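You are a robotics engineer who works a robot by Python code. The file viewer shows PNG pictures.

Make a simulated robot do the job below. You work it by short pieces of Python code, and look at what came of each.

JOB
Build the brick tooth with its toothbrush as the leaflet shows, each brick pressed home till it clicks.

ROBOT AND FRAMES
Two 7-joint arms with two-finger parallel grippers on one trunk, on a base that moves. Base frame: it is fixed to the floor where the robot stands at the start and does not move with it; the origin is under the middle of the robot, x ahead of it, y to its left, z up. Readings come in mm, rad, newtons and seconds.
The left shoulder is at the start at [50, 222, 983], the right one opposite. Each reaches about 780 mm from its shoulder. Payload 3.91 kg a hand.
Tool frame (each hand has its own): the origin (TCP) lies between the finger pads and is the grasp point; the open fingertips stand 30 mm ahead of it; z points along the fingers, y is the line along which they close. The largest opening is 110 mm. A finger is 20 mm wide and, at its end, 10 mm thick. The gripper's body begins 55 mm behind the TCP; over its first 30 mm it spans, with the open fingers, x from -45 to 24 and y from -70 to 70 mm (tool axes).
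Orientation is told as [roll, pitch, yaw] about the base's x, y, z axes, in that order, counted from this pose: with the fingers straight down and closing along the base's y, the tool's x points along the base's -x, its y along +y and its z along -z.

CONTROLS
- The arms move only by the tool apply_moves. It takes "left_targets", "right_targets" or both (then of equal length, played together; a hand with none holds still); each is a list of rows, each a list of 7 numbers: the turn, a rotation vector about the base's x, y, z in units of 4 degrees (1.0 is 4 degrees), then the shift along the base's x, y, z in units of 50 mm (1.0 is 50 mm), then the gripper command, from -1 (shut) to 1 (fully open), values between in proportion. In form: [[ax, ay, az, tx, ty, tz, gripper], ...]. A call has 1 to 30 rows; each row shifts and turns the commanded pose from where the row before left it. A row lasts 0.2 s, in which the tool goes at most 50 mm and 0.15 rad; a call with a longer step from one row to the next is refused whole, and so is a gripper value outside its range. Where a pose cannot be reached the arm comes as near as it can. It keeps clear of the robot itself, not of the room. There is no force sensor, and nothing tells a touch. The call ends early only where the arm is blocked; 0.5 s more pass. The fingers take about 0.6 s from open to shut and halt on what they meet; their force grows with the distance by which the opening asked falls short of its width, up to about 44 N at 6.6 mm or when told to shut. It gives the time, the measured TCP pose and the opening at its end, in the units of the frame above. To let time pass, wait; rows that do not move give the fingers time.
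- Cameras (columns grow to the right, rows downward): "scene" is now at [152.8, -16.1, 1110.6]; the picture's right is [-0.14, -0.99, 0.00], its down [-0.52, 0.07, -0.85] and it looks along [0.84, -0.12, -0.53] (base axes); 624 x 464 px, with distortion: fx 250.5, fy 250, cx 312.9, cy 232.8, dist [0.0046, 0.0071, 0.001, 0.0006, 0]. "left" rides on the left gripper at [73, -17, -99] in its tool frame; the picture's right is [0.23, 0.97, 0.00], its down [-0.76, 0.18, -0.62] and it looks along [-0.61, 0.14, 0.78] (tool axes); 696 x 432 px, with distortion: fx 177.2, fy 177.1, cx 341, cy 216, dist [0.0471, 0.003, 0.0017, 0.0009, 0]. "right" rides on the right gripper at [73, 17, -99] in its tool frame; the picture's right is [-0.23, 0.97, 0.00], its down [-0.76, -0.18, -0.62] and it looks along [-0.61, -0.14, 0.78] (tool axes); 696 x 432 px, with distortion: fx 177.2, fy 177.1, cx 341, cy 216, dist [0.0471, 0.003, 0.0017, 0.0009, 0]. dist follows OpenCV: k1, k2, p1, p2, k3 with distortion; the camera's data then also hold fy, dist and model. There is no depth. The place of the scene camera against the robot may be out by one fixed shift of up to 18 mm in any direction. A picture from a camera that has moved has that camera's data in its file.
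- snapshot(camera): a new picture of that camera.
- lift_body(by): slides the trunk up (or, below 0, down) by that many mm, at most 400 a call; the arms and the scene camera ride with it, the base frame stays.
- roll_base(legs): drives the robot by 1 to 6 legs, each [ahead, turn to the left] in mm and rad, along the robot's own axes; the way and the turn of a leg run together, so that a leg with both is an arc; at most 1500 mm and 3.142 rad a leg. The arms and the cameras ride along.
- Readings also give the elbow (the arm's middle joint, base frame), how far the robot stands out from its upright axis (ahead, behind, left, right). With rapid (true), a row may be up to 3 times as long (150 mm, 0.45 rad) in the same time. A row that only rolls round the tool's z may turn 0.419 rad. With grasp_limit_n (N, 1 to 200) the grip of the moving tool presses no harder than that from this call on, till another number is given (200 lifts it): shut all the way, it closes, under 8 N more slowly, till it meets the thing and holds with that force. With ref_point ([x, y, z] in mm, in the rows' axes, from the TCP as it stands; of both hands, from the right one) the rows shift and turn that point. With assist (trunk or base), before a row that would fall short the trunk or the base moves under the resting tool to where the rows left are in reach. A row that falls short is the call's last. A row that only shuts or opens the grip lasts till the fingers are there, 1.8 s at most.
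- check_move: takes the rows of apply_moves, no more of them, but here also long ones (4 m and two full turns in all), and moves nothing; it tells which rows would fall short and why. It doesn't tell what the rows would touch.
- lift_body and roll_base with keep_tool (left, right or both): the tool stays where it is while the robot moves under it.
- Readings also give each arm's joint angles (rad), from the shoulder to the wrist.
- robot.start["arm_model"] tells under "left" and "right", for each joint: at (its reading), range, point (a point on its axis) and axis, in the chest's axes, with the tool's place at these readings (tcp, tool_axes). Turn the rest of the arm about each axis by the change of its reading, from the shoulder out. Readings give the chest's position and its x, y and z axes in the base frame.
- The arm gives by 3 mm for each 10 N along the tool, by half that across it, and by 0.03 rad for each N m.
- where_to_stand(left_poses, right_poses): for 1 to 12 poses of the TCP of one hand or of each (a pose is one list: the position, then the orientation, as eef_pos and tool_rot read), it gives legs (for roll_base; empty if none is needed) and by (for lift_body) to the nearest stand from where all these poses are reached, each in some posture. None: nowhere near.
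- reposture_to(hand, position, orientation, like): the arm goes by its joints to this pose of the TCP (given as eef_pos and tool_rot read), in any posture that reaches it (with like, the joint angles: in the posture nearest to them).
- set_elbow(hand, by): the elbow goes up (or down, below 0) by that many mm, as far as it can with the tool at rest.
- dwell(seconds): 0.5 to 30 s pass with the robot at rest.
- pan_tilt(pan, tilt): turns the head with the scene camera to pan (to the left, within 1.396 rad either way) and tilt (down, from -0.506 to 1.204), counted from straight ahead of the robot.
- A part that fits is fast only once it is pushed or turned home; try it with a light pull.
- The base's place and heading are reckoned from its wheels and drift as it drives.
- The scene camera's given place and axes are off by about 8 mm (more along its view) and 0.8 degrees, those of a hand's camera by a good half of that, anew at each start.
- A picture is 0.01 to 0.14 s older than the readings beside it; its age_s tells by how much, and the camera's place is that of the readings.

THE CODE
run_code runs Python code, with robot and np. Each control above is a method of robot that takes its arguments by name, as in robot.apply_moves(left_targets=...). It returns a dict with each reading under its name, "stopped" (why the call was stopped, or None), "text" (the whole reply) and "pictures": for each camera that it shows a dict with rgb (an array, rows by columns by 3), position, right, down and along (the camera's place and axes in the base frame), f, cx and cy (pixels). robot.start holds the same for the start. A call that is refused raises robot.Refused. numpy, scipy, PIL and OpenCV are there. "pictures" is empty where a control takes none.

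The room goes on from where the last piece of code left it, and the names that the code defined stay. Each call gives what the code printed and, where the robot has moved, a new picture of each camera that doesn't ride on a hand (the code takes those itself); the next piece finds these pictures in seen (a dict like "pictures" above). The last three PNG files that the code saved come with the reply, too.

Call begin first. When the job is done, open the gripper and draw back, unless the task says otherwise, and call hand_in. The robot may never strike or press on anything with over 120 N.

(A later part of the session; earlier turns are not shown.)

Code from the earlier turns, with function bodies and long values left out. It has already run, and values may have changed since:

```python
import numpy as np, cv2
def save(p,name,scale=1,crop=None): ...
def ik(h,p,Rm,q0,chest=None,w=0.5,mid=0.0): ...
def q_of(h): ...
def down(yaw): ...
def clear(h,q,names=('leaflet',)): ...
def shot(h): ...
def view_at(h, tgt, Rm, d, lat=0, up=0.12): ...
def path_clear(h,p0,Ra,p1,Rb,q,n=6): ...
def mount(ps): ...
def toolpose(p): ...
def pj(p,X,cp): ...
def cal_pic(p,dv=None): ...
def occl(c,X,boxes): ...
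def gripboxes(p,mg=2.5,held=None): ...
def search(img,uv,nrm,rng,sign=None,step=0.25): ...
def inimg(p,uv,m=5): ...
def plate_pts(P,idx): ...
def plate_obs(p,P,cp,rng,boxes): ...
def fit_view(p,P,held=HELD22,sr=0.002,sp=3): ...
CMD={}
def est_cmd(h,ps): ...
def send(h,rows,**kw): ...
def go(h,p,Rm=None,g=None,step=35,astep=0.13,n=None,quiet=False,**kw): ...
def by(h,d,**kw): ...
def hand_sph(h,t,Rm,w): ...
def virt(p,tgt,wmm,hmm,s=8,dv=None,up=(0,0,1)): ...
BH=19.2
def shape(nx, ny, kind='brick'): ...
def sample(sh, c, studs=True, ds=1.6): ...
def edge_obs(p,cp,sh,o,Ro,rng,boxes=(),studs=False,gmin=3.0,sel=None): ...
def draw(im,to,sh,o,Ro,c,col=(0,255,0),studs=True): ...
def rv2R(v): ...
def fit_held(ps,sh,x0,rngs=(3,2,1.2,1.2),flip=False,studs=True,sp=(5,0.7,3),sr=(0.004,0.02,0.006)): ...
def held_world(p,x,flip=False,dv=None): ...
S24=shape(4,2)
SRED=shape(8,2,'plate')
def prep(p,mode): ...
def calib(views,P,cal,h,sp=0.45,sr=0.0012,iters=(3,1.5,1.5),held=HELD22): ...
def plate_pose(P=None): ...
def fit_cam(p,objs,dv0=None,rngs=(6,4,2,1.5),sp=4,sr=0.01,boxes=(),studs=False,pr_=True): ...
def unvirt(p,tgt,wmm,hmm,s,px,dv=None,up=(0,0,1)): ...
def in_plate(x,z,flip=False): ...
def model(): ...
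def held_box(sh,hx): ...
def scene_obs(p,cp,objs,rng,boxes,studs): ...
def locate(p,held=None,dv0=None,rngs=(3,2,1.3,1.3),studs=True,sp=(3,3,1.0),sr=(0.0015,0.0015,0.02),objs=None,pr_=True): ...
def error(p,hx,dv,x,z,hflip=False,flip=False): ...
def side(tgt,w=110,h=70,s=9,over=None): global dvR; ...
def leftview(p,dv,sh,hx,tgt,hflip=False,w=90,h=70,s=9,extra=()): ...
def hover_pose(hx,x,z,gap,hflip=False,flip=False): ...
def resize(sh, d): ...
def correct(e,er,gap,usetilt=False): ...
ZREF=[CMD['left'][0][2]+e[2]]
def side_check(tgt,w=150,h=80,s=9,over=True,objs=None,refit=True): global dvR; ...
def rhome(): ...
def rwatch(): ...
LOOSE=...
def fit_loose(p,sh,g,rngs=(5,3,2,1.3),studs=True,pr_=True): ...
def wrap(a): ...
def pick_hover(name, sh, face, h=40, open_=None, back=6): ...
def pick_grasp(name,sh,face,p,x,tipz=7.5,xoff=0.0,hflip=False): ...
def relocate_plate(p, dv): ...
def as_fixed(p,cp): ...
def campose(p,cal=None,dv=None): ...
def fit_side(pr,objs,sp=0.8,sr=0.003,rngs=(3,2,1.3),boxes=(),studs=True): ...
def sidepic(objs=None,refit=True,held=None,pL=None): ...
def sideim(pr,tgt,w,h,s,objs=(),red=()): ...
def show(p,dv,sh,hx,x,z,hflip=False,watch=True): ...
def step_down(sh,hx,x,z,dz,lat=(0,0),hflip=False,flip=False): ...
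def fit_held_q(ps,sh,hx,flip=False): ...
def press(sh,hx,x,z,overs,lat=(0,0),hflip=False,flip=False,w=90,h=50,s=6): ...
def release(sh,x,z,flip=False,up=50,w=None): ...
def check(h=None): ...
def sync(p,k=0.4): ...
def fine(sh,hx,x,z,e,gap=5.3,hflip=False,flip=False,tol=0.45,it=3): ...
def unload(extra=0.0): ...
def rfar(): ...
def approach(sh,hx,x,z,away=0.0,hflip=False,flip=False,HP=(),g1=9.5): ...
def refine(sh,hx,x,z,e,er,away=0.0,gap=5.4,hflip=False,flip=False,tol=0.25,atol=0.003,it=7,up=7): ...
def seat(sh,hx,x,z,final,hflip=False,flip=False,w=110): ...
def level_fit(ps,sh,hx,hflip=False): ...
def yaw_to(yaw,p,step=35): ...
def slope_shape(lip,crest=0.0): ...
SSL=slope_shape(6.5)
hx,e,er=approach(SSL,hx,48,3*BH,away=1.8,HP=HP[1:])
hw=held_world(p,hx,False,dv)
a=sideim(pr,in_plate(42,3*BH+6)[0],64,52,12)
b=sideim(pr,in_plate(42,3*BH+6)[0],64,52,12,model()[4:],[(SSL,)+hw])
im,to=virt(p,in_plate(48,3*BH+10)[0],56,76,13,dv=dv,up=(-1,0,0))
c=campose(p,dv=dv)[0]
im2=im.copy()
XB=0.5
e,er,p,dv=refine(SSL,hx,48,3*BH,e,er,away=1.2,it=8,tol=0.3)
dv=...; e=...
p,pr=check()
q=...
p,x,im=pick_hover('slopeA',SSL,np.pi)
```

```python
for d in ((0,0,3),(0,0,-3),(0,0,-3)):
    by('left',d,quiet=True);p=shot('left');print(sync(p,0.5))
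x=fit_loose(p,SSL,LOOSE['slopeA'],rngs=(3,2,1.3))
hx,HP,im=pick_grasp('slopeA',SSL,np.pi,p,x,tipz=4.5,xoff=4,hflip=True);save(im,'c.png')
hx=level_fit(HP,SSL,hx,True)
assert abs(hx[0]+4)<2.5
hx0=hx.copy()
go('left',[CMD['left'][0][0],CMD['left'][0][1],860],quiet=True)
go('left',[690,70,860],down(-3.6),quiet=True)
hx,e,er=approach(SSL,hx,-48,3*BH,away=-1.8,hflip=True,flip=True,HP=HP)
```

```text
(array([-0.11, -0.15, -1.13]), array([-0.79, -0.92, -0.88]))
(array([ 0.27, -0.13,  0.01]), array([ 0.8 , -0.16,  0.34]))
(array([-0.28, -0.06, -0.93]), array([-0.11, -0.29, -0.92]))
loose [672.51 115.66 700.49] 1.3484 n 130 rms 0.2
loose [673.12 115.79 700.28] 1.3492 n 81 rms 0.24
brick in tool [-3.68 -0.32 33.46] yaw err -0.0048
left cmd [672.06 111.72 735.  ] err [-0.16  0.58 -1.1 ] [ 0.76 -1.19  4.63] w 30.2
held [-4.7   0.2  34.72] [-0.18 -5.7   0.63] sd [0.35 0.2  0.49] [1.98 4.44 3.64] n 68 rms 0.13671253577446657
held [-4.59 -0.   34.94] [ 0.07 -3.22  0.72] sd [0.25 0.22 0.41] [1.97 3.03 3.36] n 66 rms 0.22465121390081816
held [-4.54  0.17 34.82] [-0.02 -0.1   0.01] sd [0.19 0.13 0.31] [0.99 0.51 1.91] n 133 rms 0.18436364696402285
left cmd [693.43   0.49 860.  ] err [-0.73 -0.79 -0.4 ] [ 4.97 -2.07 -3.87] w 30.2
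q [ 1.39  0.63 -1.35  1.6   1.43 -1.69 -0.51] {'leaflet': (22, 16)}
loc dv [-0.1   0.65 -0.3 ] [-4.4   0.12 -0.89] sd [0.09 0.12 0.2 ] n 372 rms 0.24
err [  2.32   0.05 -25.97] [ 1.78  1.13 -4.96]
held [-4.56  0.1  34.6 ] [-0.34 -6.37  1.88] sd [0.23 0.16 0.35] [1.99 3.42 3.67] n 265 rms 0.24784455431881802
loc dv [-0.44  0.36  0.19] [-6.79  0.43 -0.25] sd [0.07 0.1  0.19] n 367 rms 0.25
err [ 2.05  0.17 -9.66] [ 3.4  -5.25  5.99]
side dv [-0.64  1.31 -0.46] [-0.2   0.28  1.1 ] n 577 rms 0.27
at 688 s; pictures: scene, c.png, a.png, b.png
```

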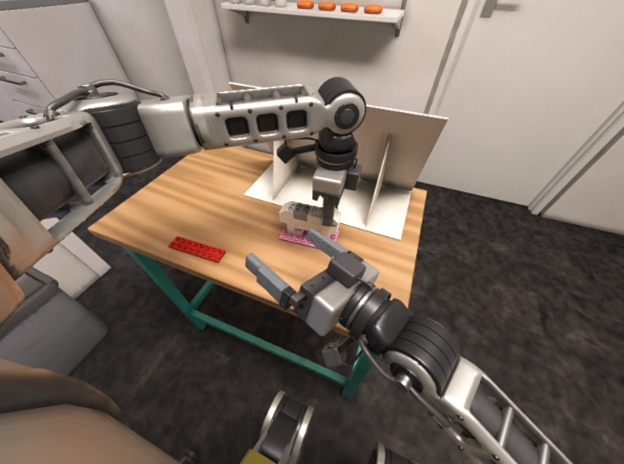

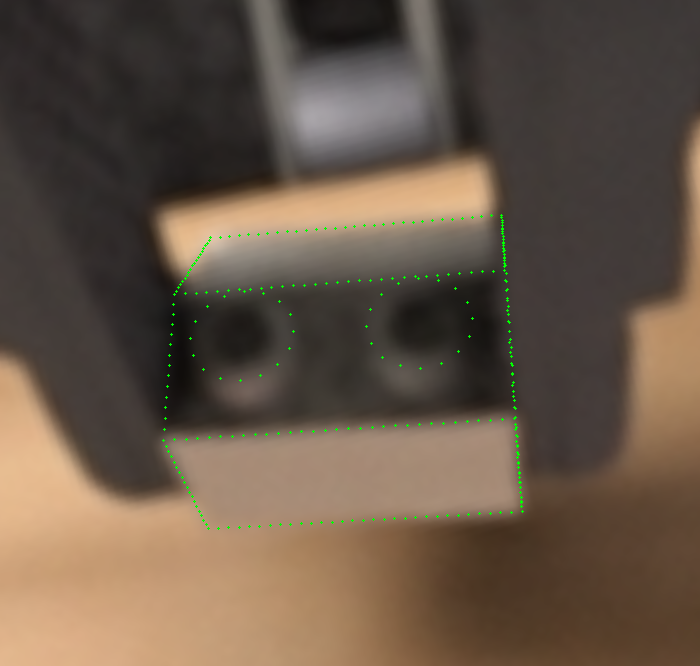

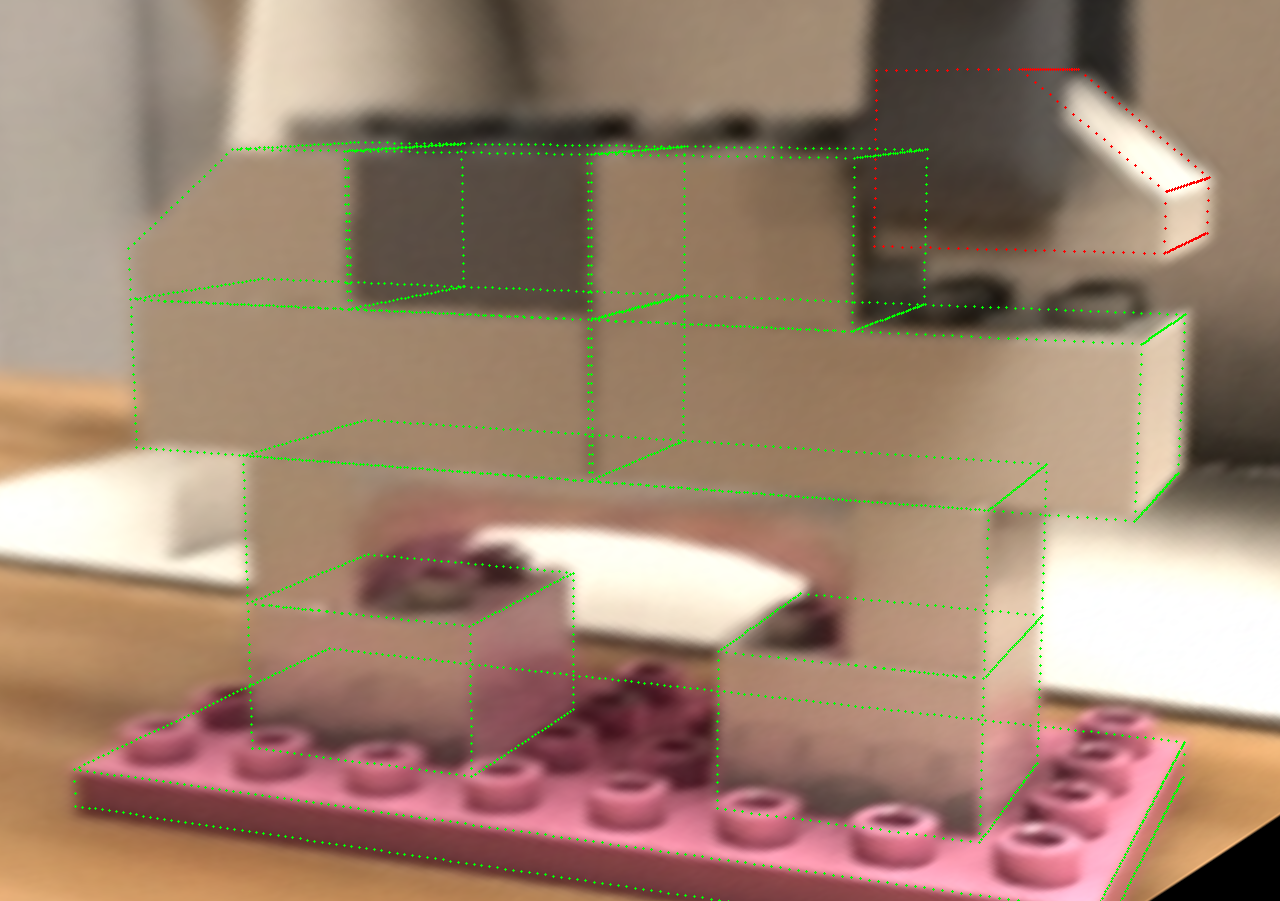

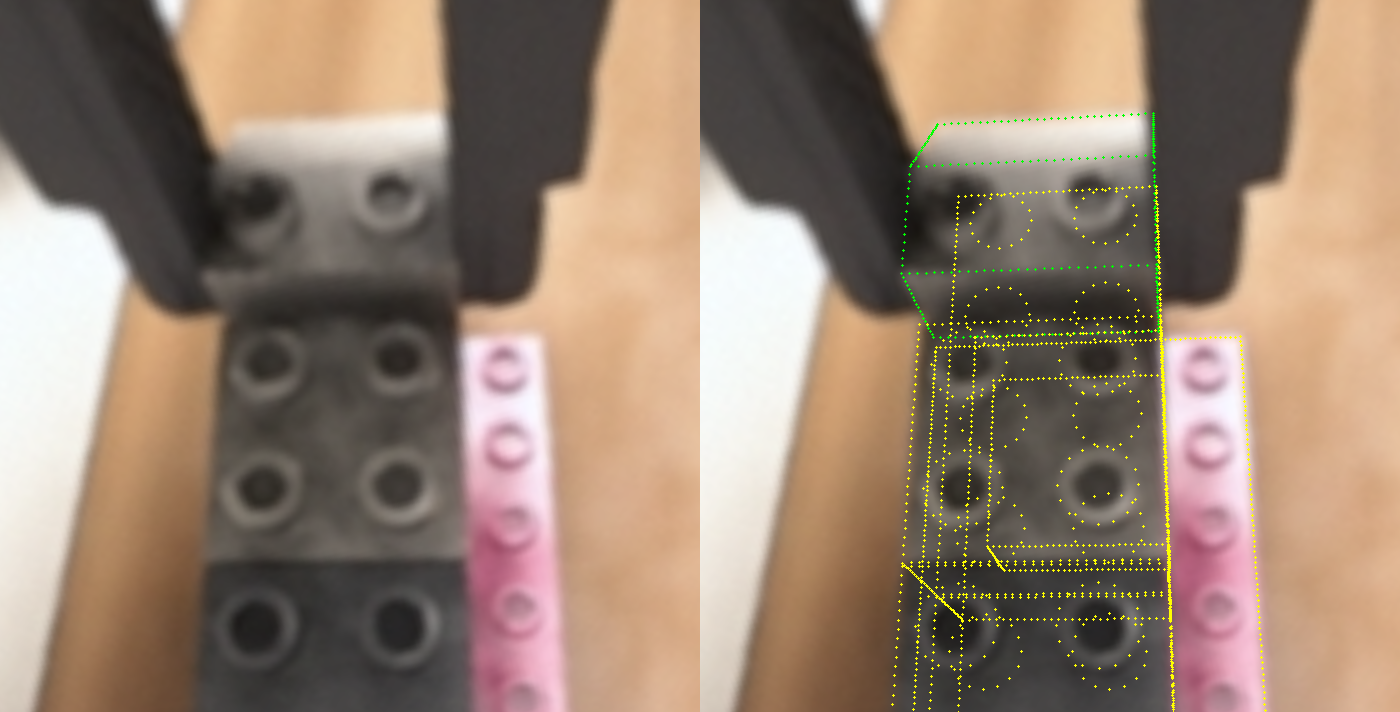

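```python
XB=-0.05;hx=hx0.copy()
p=shot('left');dv=locate(p,held_box(SSL,hx),sr=(0.002,0.002,0.02));e,er=error(p,hx,dv,-48,3*BH,True,True);print(e,er*1000)
e,er,p,dv=refine(SSL,hx,-48,3*BH,e,er,away=-1.3,hflip=True,flip=True,it=8,tol=0.28)
if np.abs(e[:2]-[XB,0]).max()<0.4: p,dv,h2,e=seat(SSL,hx,-48,3*BH,[2.5,4.5,7,9],hflip=True,flip=True)
```

```text
loc dv [-0.59  0.11 -0.42] [-3.93  0.05 -0.32] sd [0.06 0.07 0.15] n 408 rms 0.23
[ 2.01  0.46 -8.88] [0.41 1.48 3.86]
refine [ 0.25 -0.54 -4.87] [ 2.09  1.91 -4.73] dv [-0.47  0.65 -0.36]
refine [-0.03  0.24 -4.98] [2.42 0.92 1.34] dv [-0.56  0.82 -0.29]
side dv [-0.67  1.28 -0.48] [-0.55  0.41  0.57] n 527 rms 0.26
cmd below seat -3.5 gap 4.60 F~4 lat [ 0.02 -0.09] rot [4.05 1.15 0.06] slip [ 0.05 -0.1  -0.38] -12 dv [-0.92  0.44  0.16] w 30.2
cmd below seat -1.5 gap 4.36 F~10 lat [-0.   -0.04] rot [ 5.37 -0.28 -1.03] slip [ 0.22 -0.16 -0.61] -12 dv [-0.42  0.33 -0.13] w 30.2
cmd below seat 0.5 gap 3.98 F~15 lat [ 0.05 -0.04] rot [ 4.69 -0.39 -0.45] slip [ 0.14 -0.13 -0.49] -10 dv [-0.25  1.28 -0.61] w 30.2
NOT ENTERED
at 701 s; pictures: scene, a.png
```

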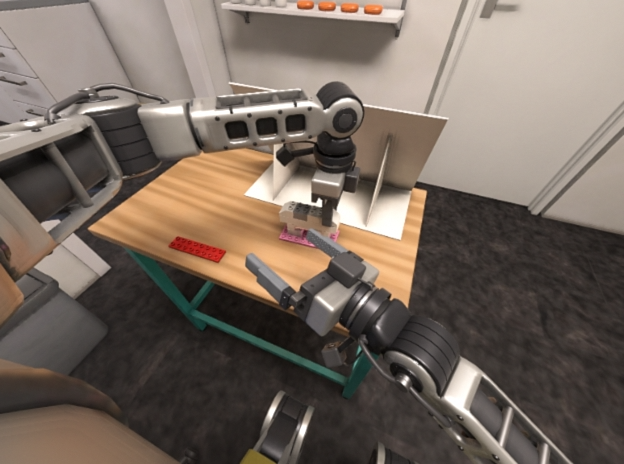

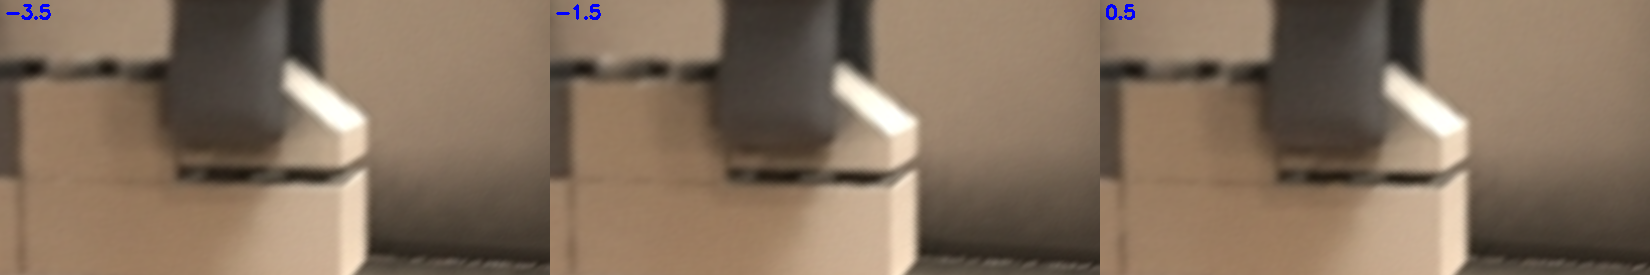

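```python
p,dv,h2,e=press(SSL,hx,-48,3*BH,[2,3.8],hflip=True,flip=True,w=110,h=55,s=7)
if -e[2]<3.0: p,dv,h2,e=press(SSL,hx,-48,3*BH,[5,6.5,8.2],hflip=True,flip=True,w=110,h=55,s=7)
```

```text
side dv [-0.61  1.83 -0.15] [-1.29  0.89  2.13] n 527 rms 0.29
cmd below seat 2.0 gap 3.45 F~18 lat [0.11 0.  ] rot [ 5.23  0.06 -0.9 ] slip [ 0.06 -0.2  -0.4 ] -12 dv [-0.31  1.28 -0.76] w 30.2
cmd below seat 3.8 gap 1.18 F~17 lat [ 0.09 -0.01] rot [ 7.33  0.96 -1.92] slip [ 0.37 -0.12 -0.88] 0 dv [-0.31  0.05 -0.85] w 30.2
side dv [-0.61  2.07 -0.06] [-1.03  0.75  1.44] n 525 rms 0.27
cmd below seat 5.0 gap 1.75 F~22 lat [-0.16 -0.11] rot [ 7.99 -2.01 -1.84] slip [ 0.06 -0.05 -0.46] 0 dv [-0.63  0.58 -0.23] w 30.2
cmd below seat 6.5 gap 1.32 F~26 lat [-0.03 -0.  ] rot [ 6.52  0.15 -2.22] slip [ 0.09 -0.1  -0.53] 0 dv [-0.79  0.48 -0.64] w 30.2
cmd below seat 8.2 gap 1.18 F~31 lat [ 0.01 -0.07] rot [ 5.55  0.17 -0.99] slip [ 0.17 -0.04 -0.58] -1 dv [-0.79  0.55 -0.77] w 30.2
at 710 s; pictures: scene, a.png
```

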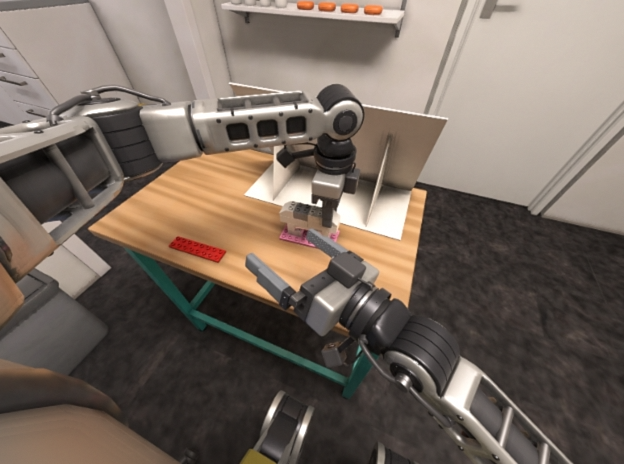

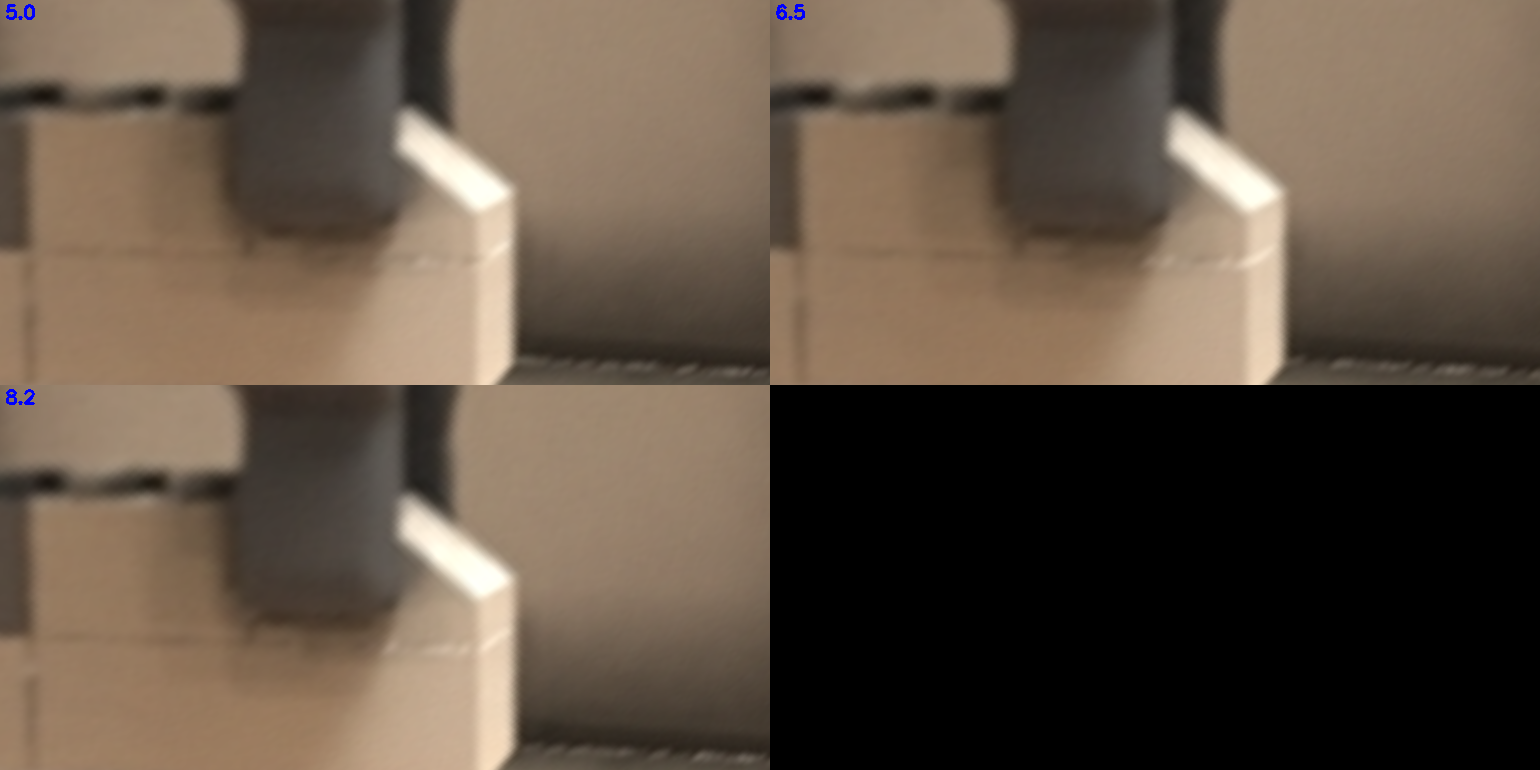

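```python
unload(0.8);release(SSL,-48,3*BH,flip=True);p,pr=check();print(sync(p,0.4))
rhome();rfar()
go('left',[CMD['left'][0][0],30,870],quiet=True)
p,x,im=pick_hover('blue',S24,0);save(im,'b.png');print(sync(p,0.4))
```

```text
loc dv [-0.63 -0.06 -0.76] [-2.42 -1.    2.96] sd [0.1  0.08 0.14] n 516 rms 0.29
side dv [ 0.02  0.68 -0.54] [ 0.58 -1.28  5.68] n 604 rms 0.32
(array([-0.01, -1.11, -2.12]), array([ 0.26, -2.3 ,  4.12]))
left cmd [571. 163. 870.] err [-0.4  1.5  1.3] [-5.76 -5.27  0.39] w 53.3
loose [570.25 163.61 700.41] -0.1376 n 158 rms 0.29
q [ 1.21  0.35 -1.54  1.95  1.22 -1.61  0.  ] {'leaflet': (159, 16)}
(array([-0.25,  0.03,  0.36]), array([-1.77, -0.54, -0.25]))
at 722 s; pictures: scene, a.png, c.png, b.png
```

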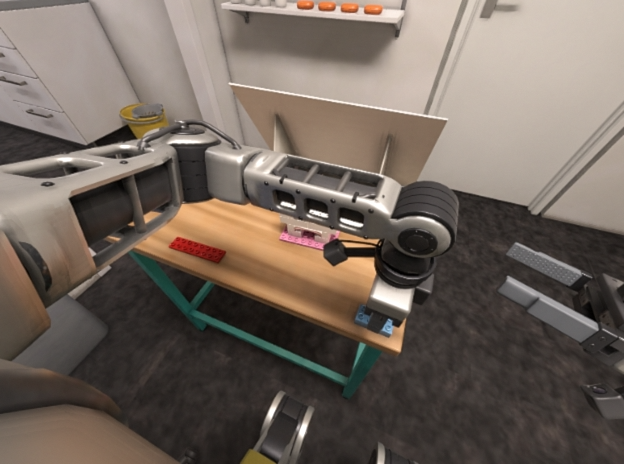

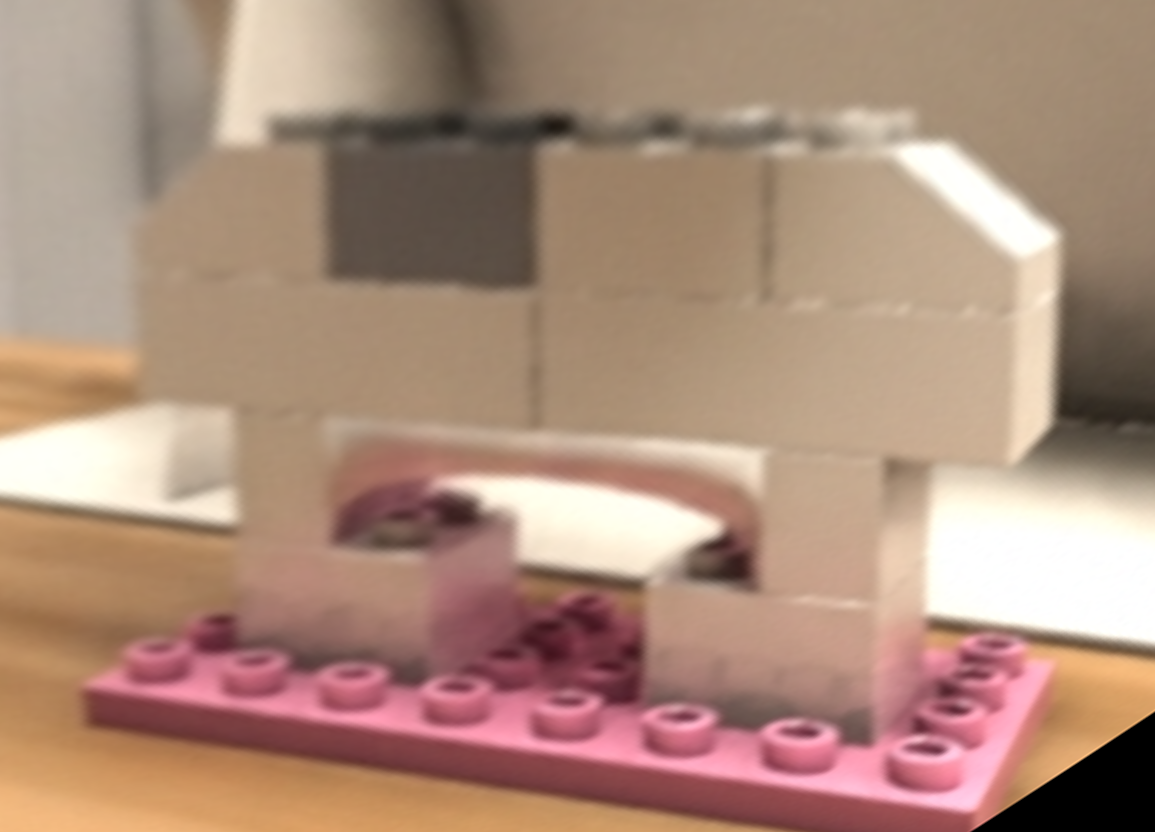

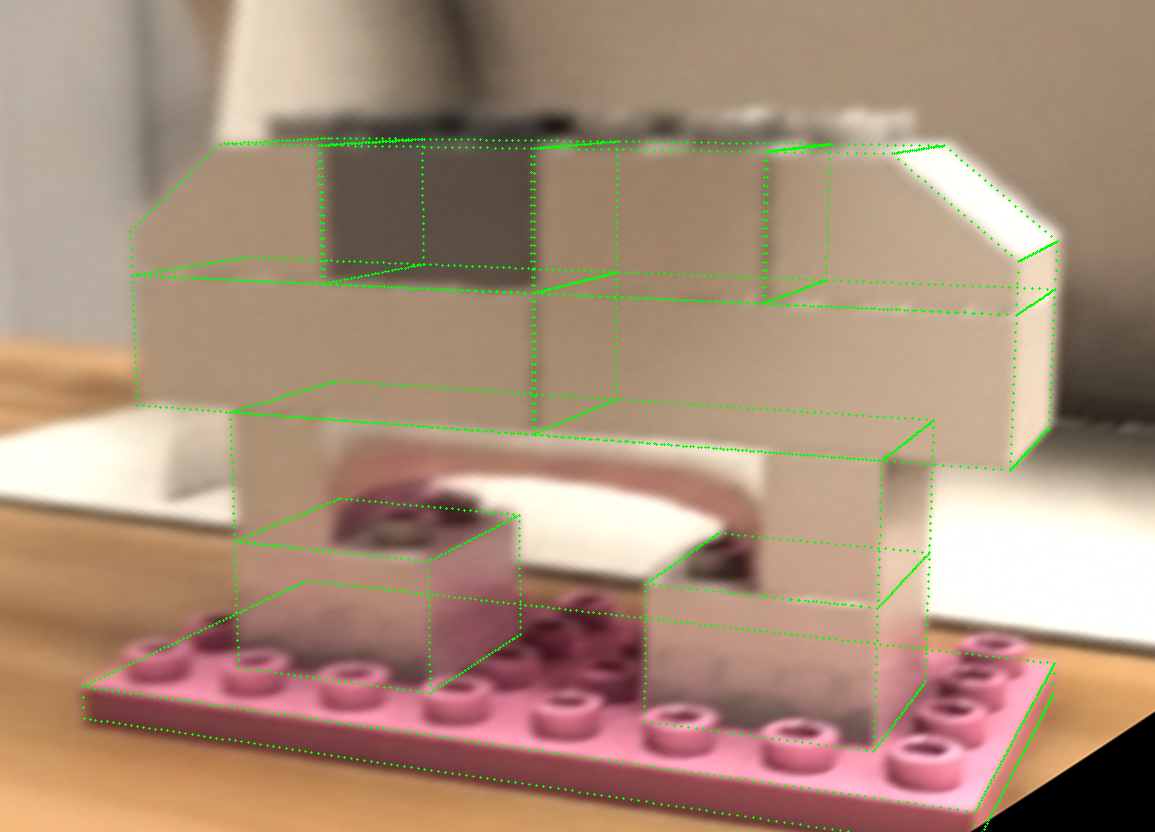

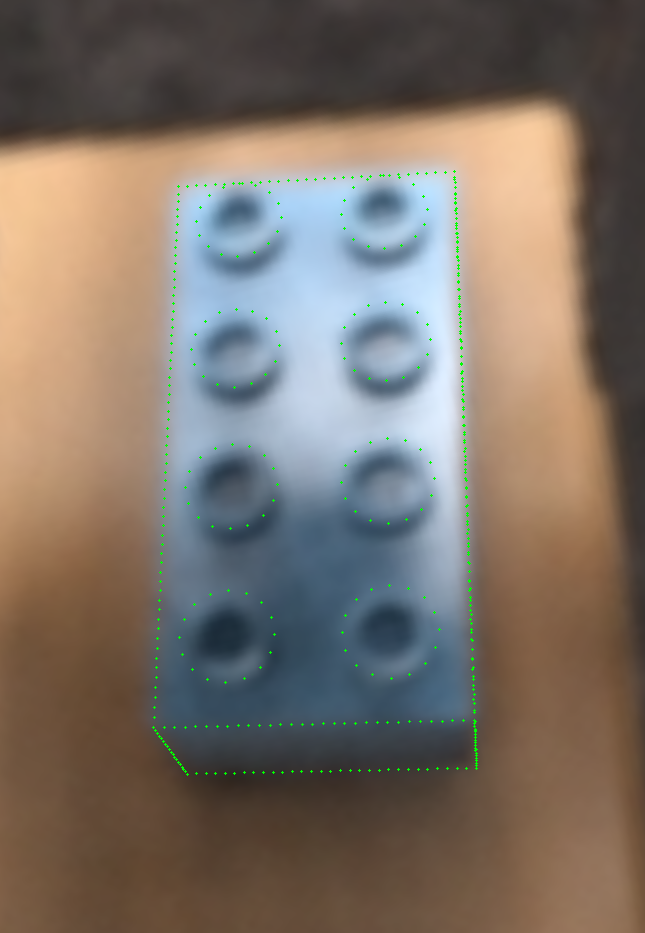

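```python
hx,HP,im=pick_grasp('blue',S24,0,p,x,tipz=5);save(im,'c.png')
hx=level_fit(HP,S24,hx);assert abs(hx[0])<2.5
hx0=hx.copy()
hx,e,er=approach(S24,hx,0,4*BH,HP=HP[1:])
```

```text
loose [570.67 164.25 699.96] -0.1369 n 145 rms 0.21
brick in tool [ 0.22 -0.13 35.72] yaw err -0.0027
left cmd [570.44 163.88 735.5 ] err [ 0.26  0.12 -0.2 ] [-1.4  -2.84  2.  ] w 30.7
held [-0.01  0.16 35.94] [-0.18 -0.77  2.59] sd [0.25 0.12 0.38] [1.98 3.73 2.72] n 120 rms 0.14339031462492446
held [-0.07  0.18 36.09] [-0.48 -3.2   4.35] sd [0.13 0.09 0.27] [2.03 2.98 2.16] n 147 rms 0.1739755649286083
held [-0.    0.18 36.06] [-0.11 -0.05  2.09] sd [0.1  0.07 0.22] [1.   0.5  1.89] n 267 rms 0.16556126047467887
left cmd [738.69  -0.08 852.66] err [-0.29  1.28 -1.56] [-1.98  2.02  1.05] w 30.7
q [ 1.36  0.76 -1.34  1.66  1.42 -1.66 -0.58] {'leaflet': (26, 16)}
loc dv [ 0.63  0.35 -0.65] [-2.99 -0.86  7.65] sd [0.16 0.31 0.59] n 200 rms 0.28
err [  0.77  -0.1  -25.33] [ 2.89 -1.32 -8.9 ]
held [-0.12  0.2  36.12] [-0.28 -4.28  3.2 ] sd [0.11 0.08 0.21] [1.93 2.71 1.93] n 465 rms 0.17547426199878477
loc dv [-0.66 -0.37 -0.71] [-2.92 -1.16  4.71] sd [0.15 0.27 0.55] n 188 rms 0.26
err [ 0.51 -0.2  -9.39] [ 3.87 -4.43  2.32]
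side dv [-0.37 -1.08 -0.05] [ 1.38 -0.32  6.03] n 619 rms 0.27
at 738 s; pictures: scene, c.png, a.png, b.png
```

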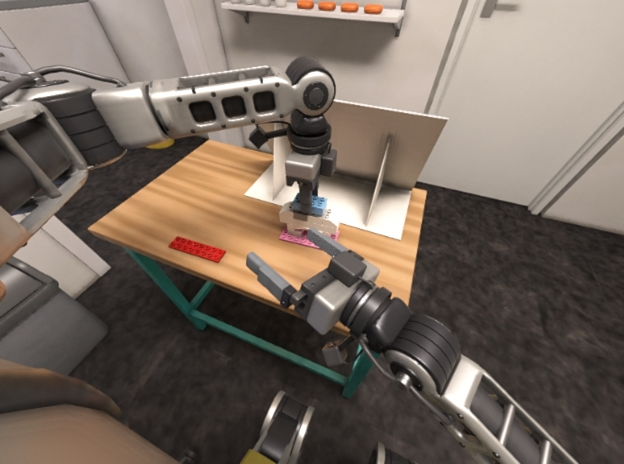

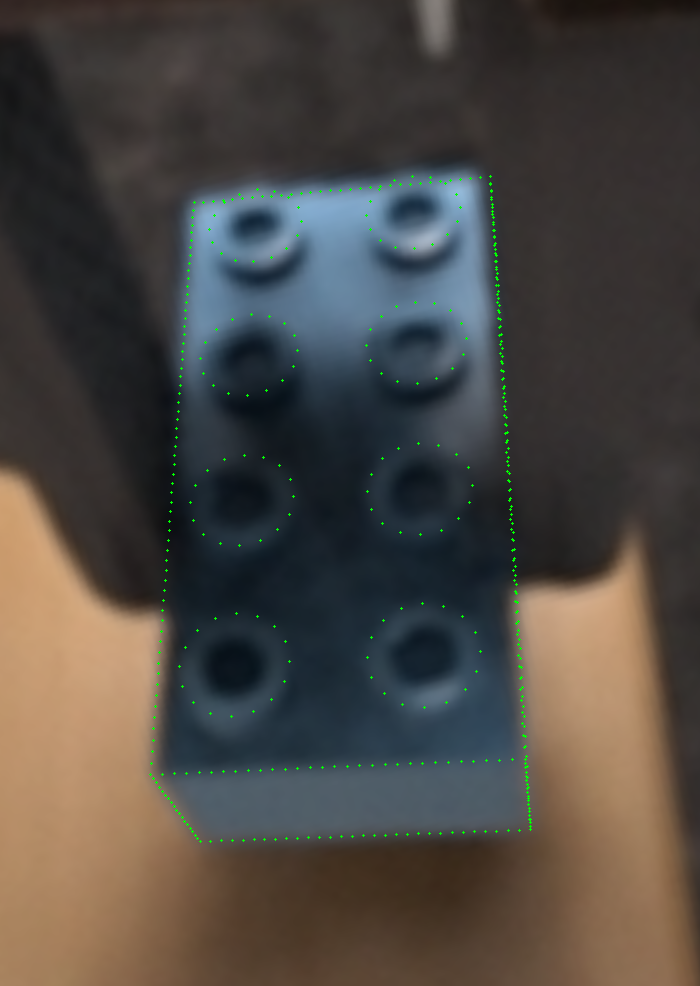

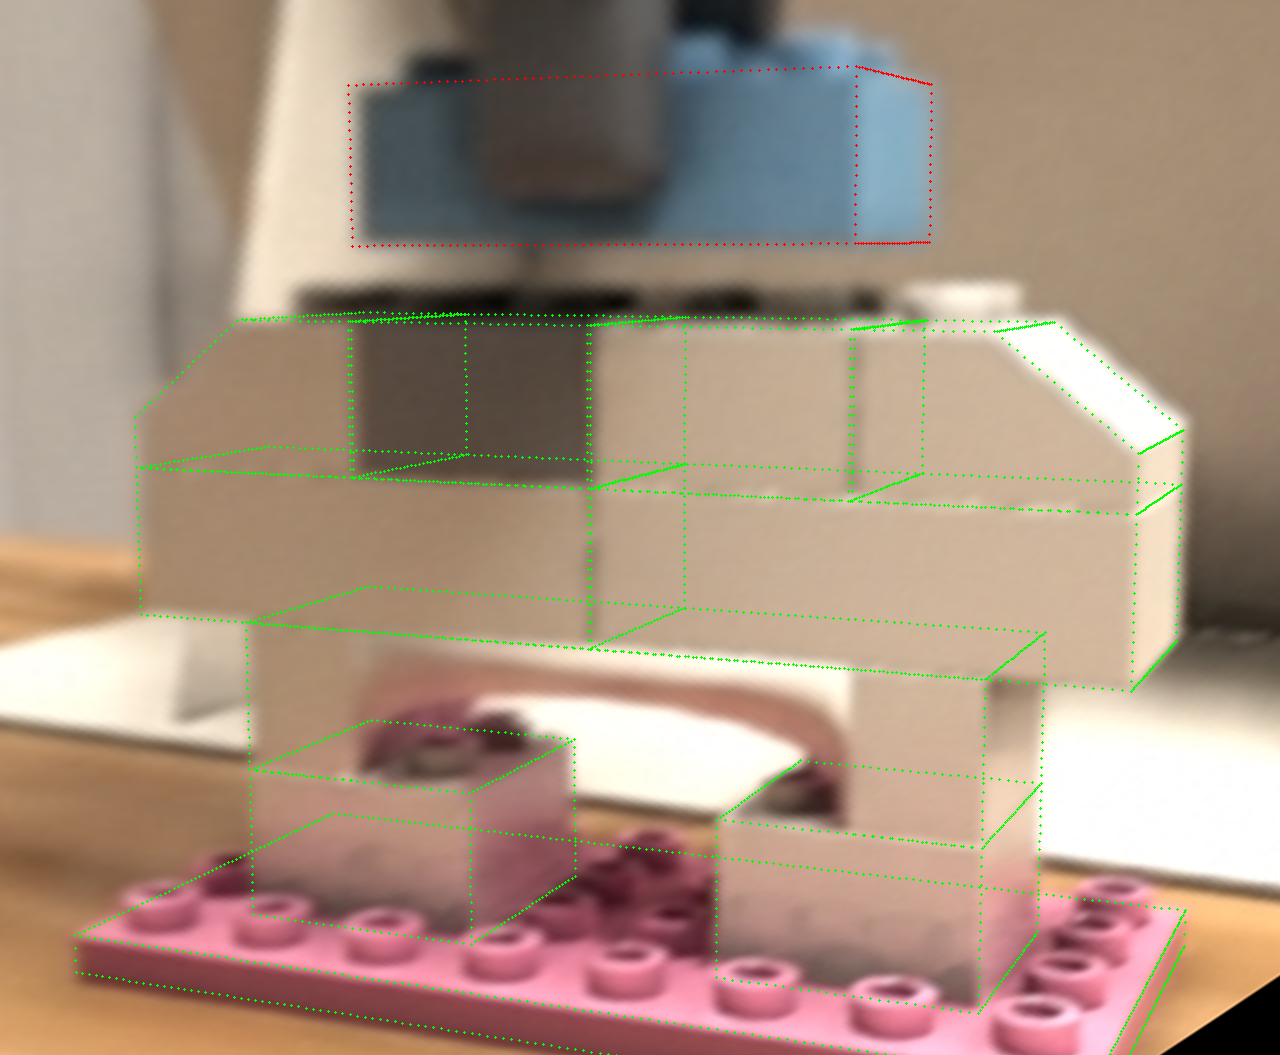

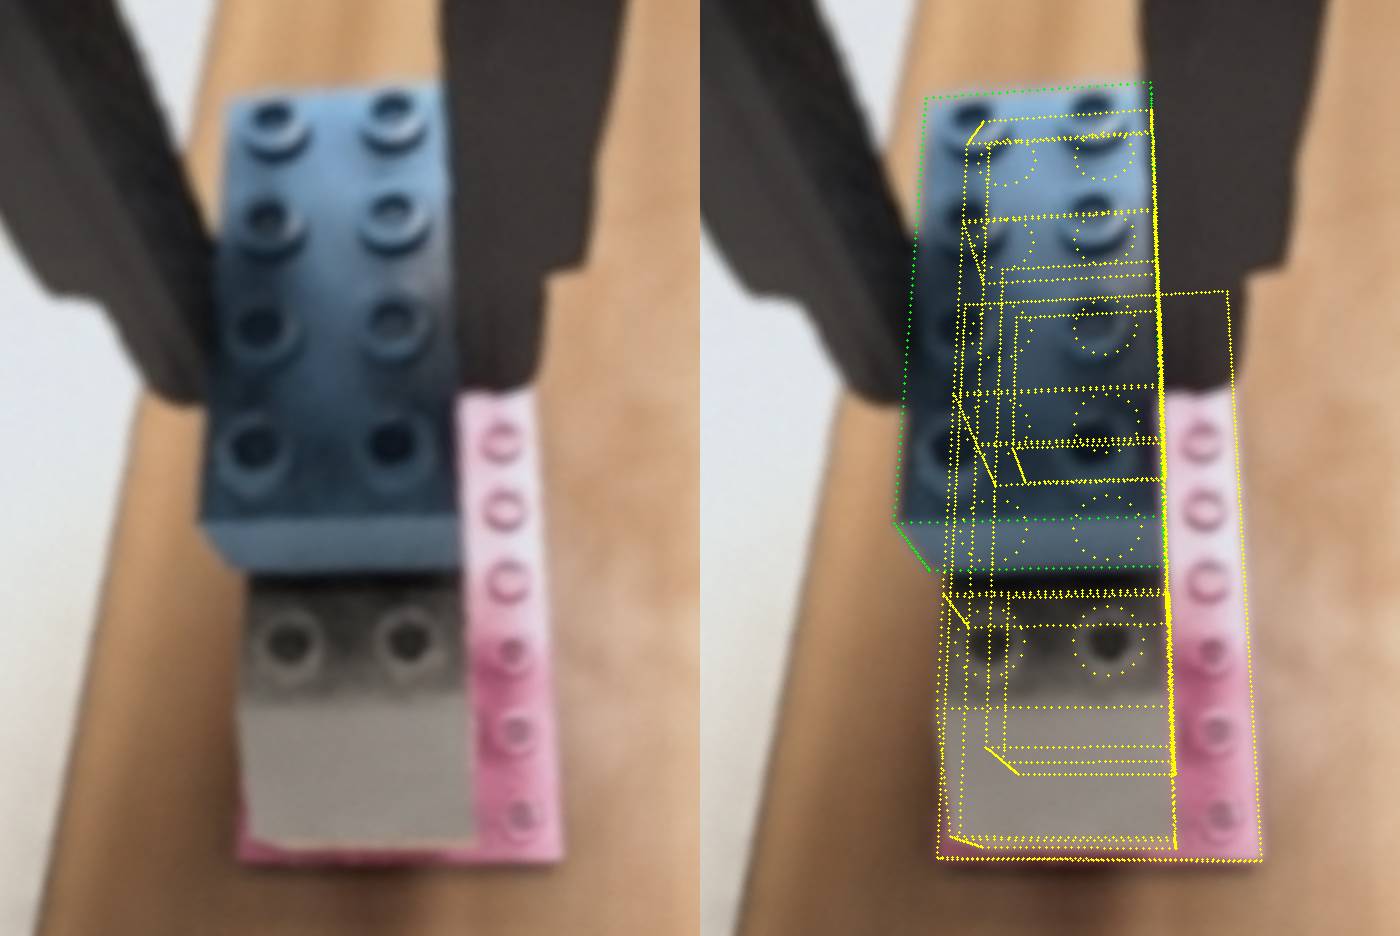

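```python
XB=0.15
e,er,p,dv=refine(S24,hx,0,4*BH,e,er,it=8,tol=0.27)
p,dv,h2,e=press(S24,hx,0,4*BH,[-3.5,-1.5,0.5,2.5],w=110,h=50,s=7)
```

```text
refine [-0.58  0.51 -5.68] [ 3.74 -5.81  1.56] dv [ 0.09  0.22 -0.26]
refine [-0.34  0.08 -5.58] [ 3.52 -5.58 -0.64] dv [-0.15 -0.83  0.08]
refine [ 0.21  0.06 -5.37] [ 4.34 -5.69  0.33] dv [-0.45 -0.57 -0.13]
side dv [-0.39 -1.17 -0.14] [ 1.48 -1.33  6.38] n 502 rms 0.28
cmd below seat -3.5 gap 4.11 F~2 lat [0.02 0.13] rot [ 4.53 -5.74 -2.21] slip [-0.34  0.11  0.28] -6 dv [-0.07  0.4   0.26] w 30.7
cmd below seat -1.5 gap 3.51 F~7 lat [0.07 0.24] rot [ 5.27 -6.76 -3.02] slip [-0.33  0.09  0.28] -5 dv [-0.19  0.21  0.03] w 30.7
cmd below seat 0.5 gap 3.84 F~14 lat [0.02 0.11] rot [ 9.29 -5.9  -3.69] slip [-0.31  0.05  0.13] -7 dv [ 0.17  0.03 -1.08] w 30.7
cmd below seat 2.5 gap 3.70 F~21 lat [0.03 0.12] rot [ 7.93 -4.42 -3.11] slip [-0.31  0.05  0.05] -8 dv [ 0.59  0.31 -0.72] w 30.7
at 756 s; pictures: scene, a.png
```

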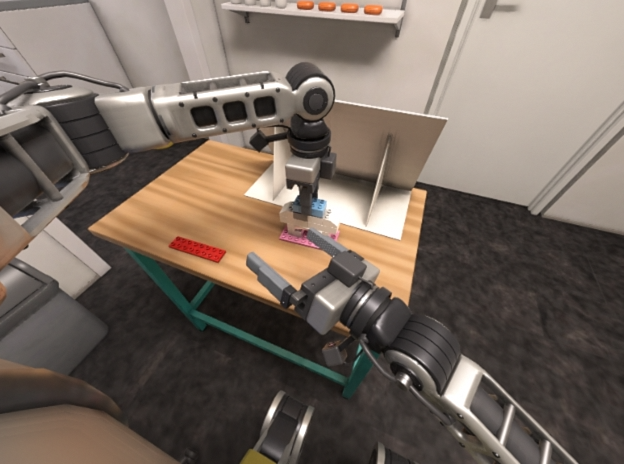

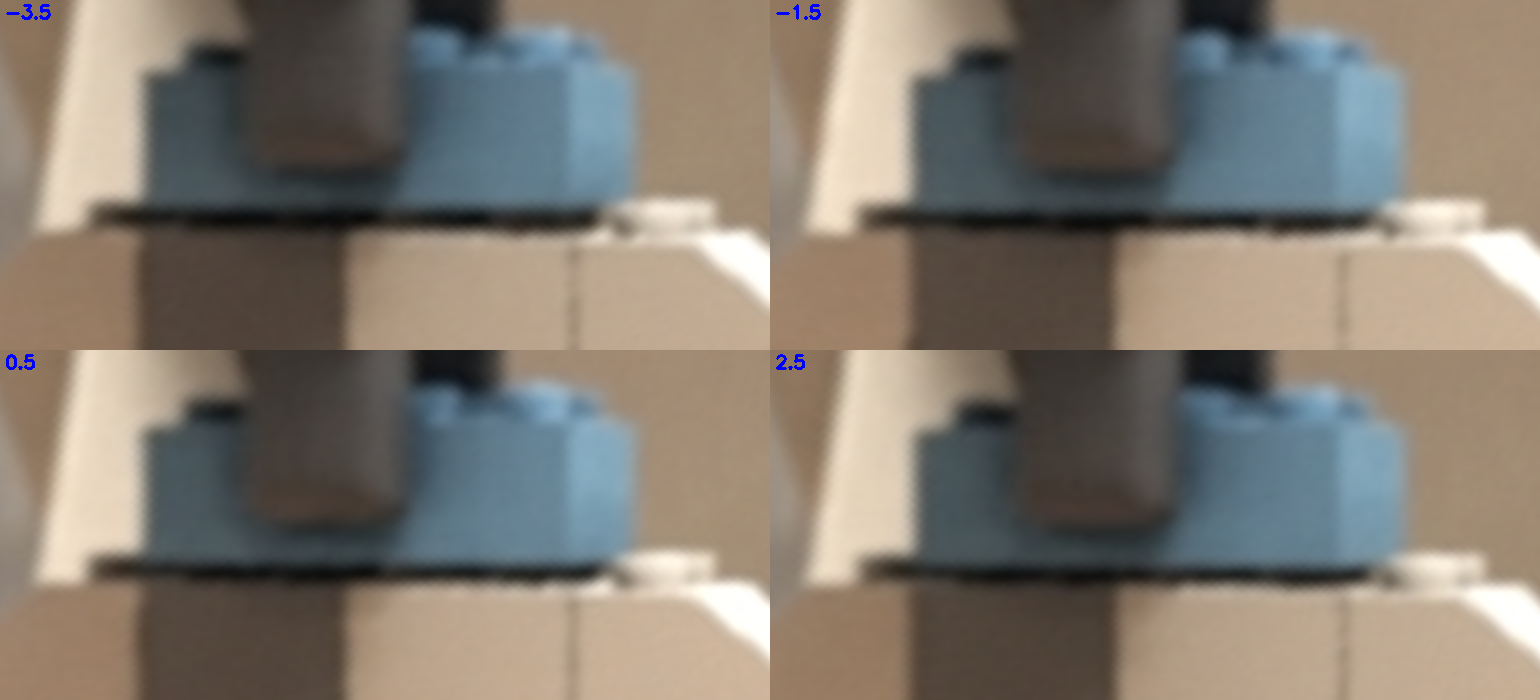

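```python
p,dv,h2,e=press(S24,hx,0,4*BH,[5,7.5,10],w=110,h=50,s=7)
if -e[2]<2.0: p,dv,h2,e=press(S24,hx,0,4*BH,[12,14,15.5],w=110,h=50,s=7)
```

```text
side dv [-0.39 -0.33  0.58] [1.96 0.1  9.62] n 505 rms 0.36
cmd below seat 5.0 gap 3.59 F~29 lat [-0.07  0.09] rot [ 9.26 -4.51 -2.85] slip [-0.3   0.02 -0.05] -9 dv [ 0.74  0.42 -0.64] w 30.7
cmd below seat 7.5 gap 3.28 F~36 lat [-0.    0.09] rot [ 9.84 -4.18 -2.29] slip [-0.26  0.01 -0.14] -9 dv [ 0.67  0.48 -0.76] w 30.7
cmd below seat 10.0 gap 0.64 F~35 lat [0.06 0.19] rot [ 8.83 -6.34 -2.79] slip [-0.07  0.04  0.11] 3 dv [ 1.02  0.34 -0.58] w 30.7
side dv [-0.21 -0.12  0.81] [ 0.68 -1.    9.61] n 502 rms 0.28
cmd below seat 12.0 gap 0.43 F~41 lat [0.02 0.24] rot [ 8.01 -3.6  -3.9 ] slip [-0.15  0.07  0.19] 2 dv [ 1.03  0.34 -0.68] w 30.7
cmd below seat 14.0 gap 0.48 F~48 lat [0.03 0.28] rot [ 9.58 -3.81 -4.97] slip [-0.15  0.07  0.23] 2 dv [ 1.05  0.35 -0.61] w 30.7
cmd below seat 15.5 gap 0.32 F~53 lat [0.14 0.33] rot [ 8.87 -5.86 -4.38] slip [-0.17  0.08  0.22] 1 dv [ 1.03  0.28 -0.72] w 30.7
at 768 s; pictures: scene, a.png
```

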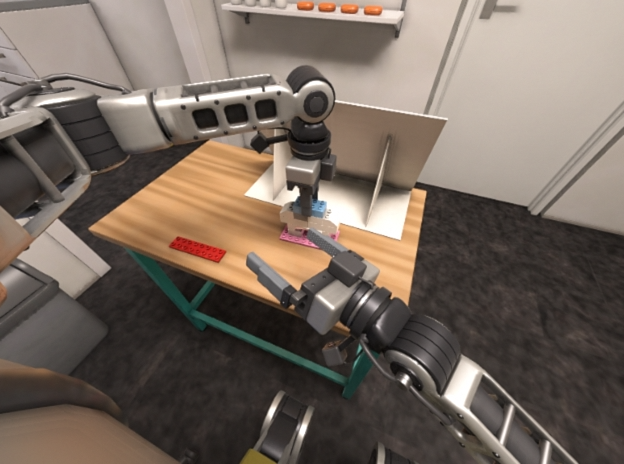

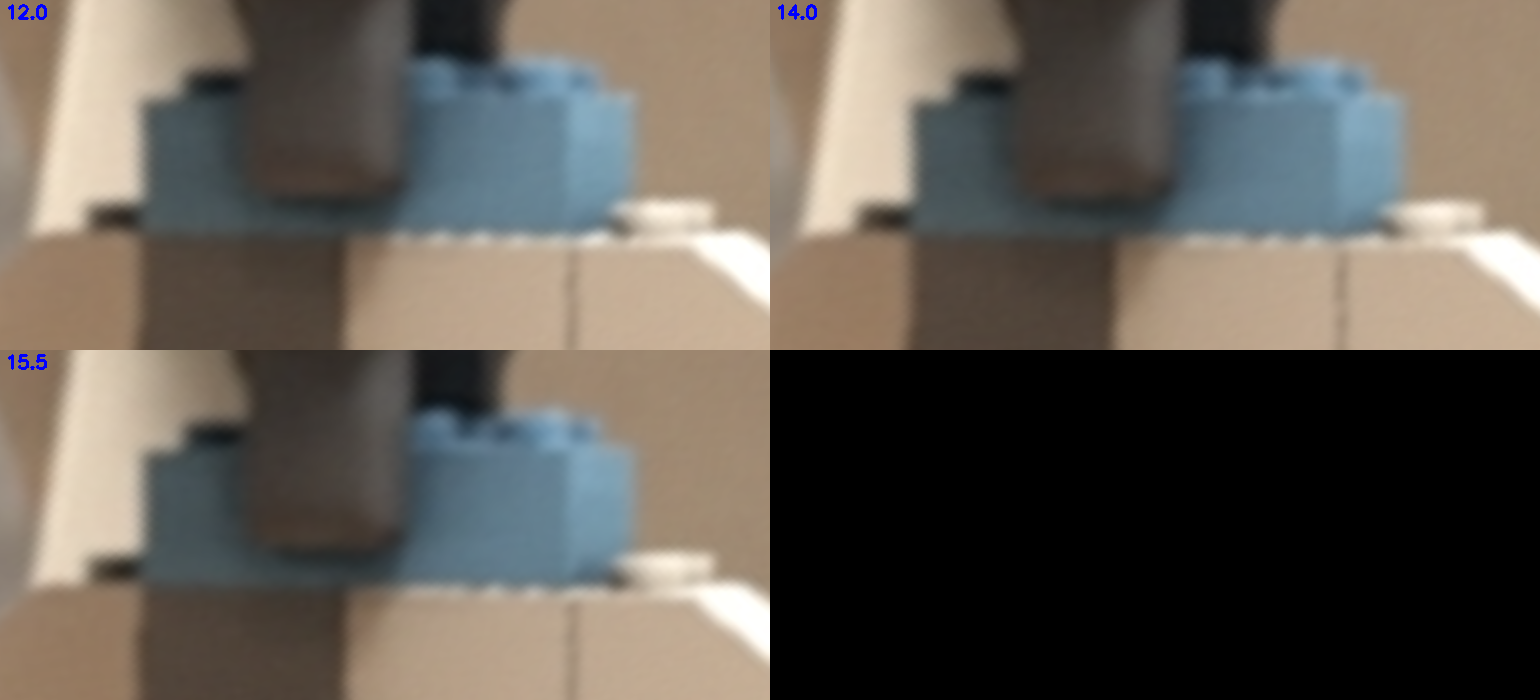

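```python
unload(0.3);release(S24,0,4*BH);p,pr=check();print(sync(p,0.4))
rhome()
go('left',[CMD['left'][0][0],30,885],quiet=True)
p,x,im=pick_hover('red',SRED,0,h=25);save(im,'b.png');print(sync(p,0.4))
```

```text
loc dv [-1.35  0.31 -0.85] [-2.8  -6.54  4.92] sd [0.18 0.15 0.28] n 382 rms 0.27
plate now [740.04  -0.57] -0.0177
side dv [ 0.44 -1.89 -0.11] [ 1.95 -0.92  1.26] n 668 rms 0.31
(array([ 0.8 , -1.02,  0.23]), array([-1.32,  3.35,  2.47]))
left cmd [966. 110. 885.] err [-0.9  0.8  0. ] [-1.66  6.1  -1.59] w 53.2
loose [967.98 111.1  700.77] -0.1055 n 196 rms 0.43
q [ 1.07  1.52 -1.43  1.94  1.42 -1.25 -1.05] {'leaflet': (152, 13)}
(array([0.85, 1.07, 0.24]), array([-0.98,  5.12, -2.16]))
at 778 s; pictures: scene, a.png, c.png, b.png
```

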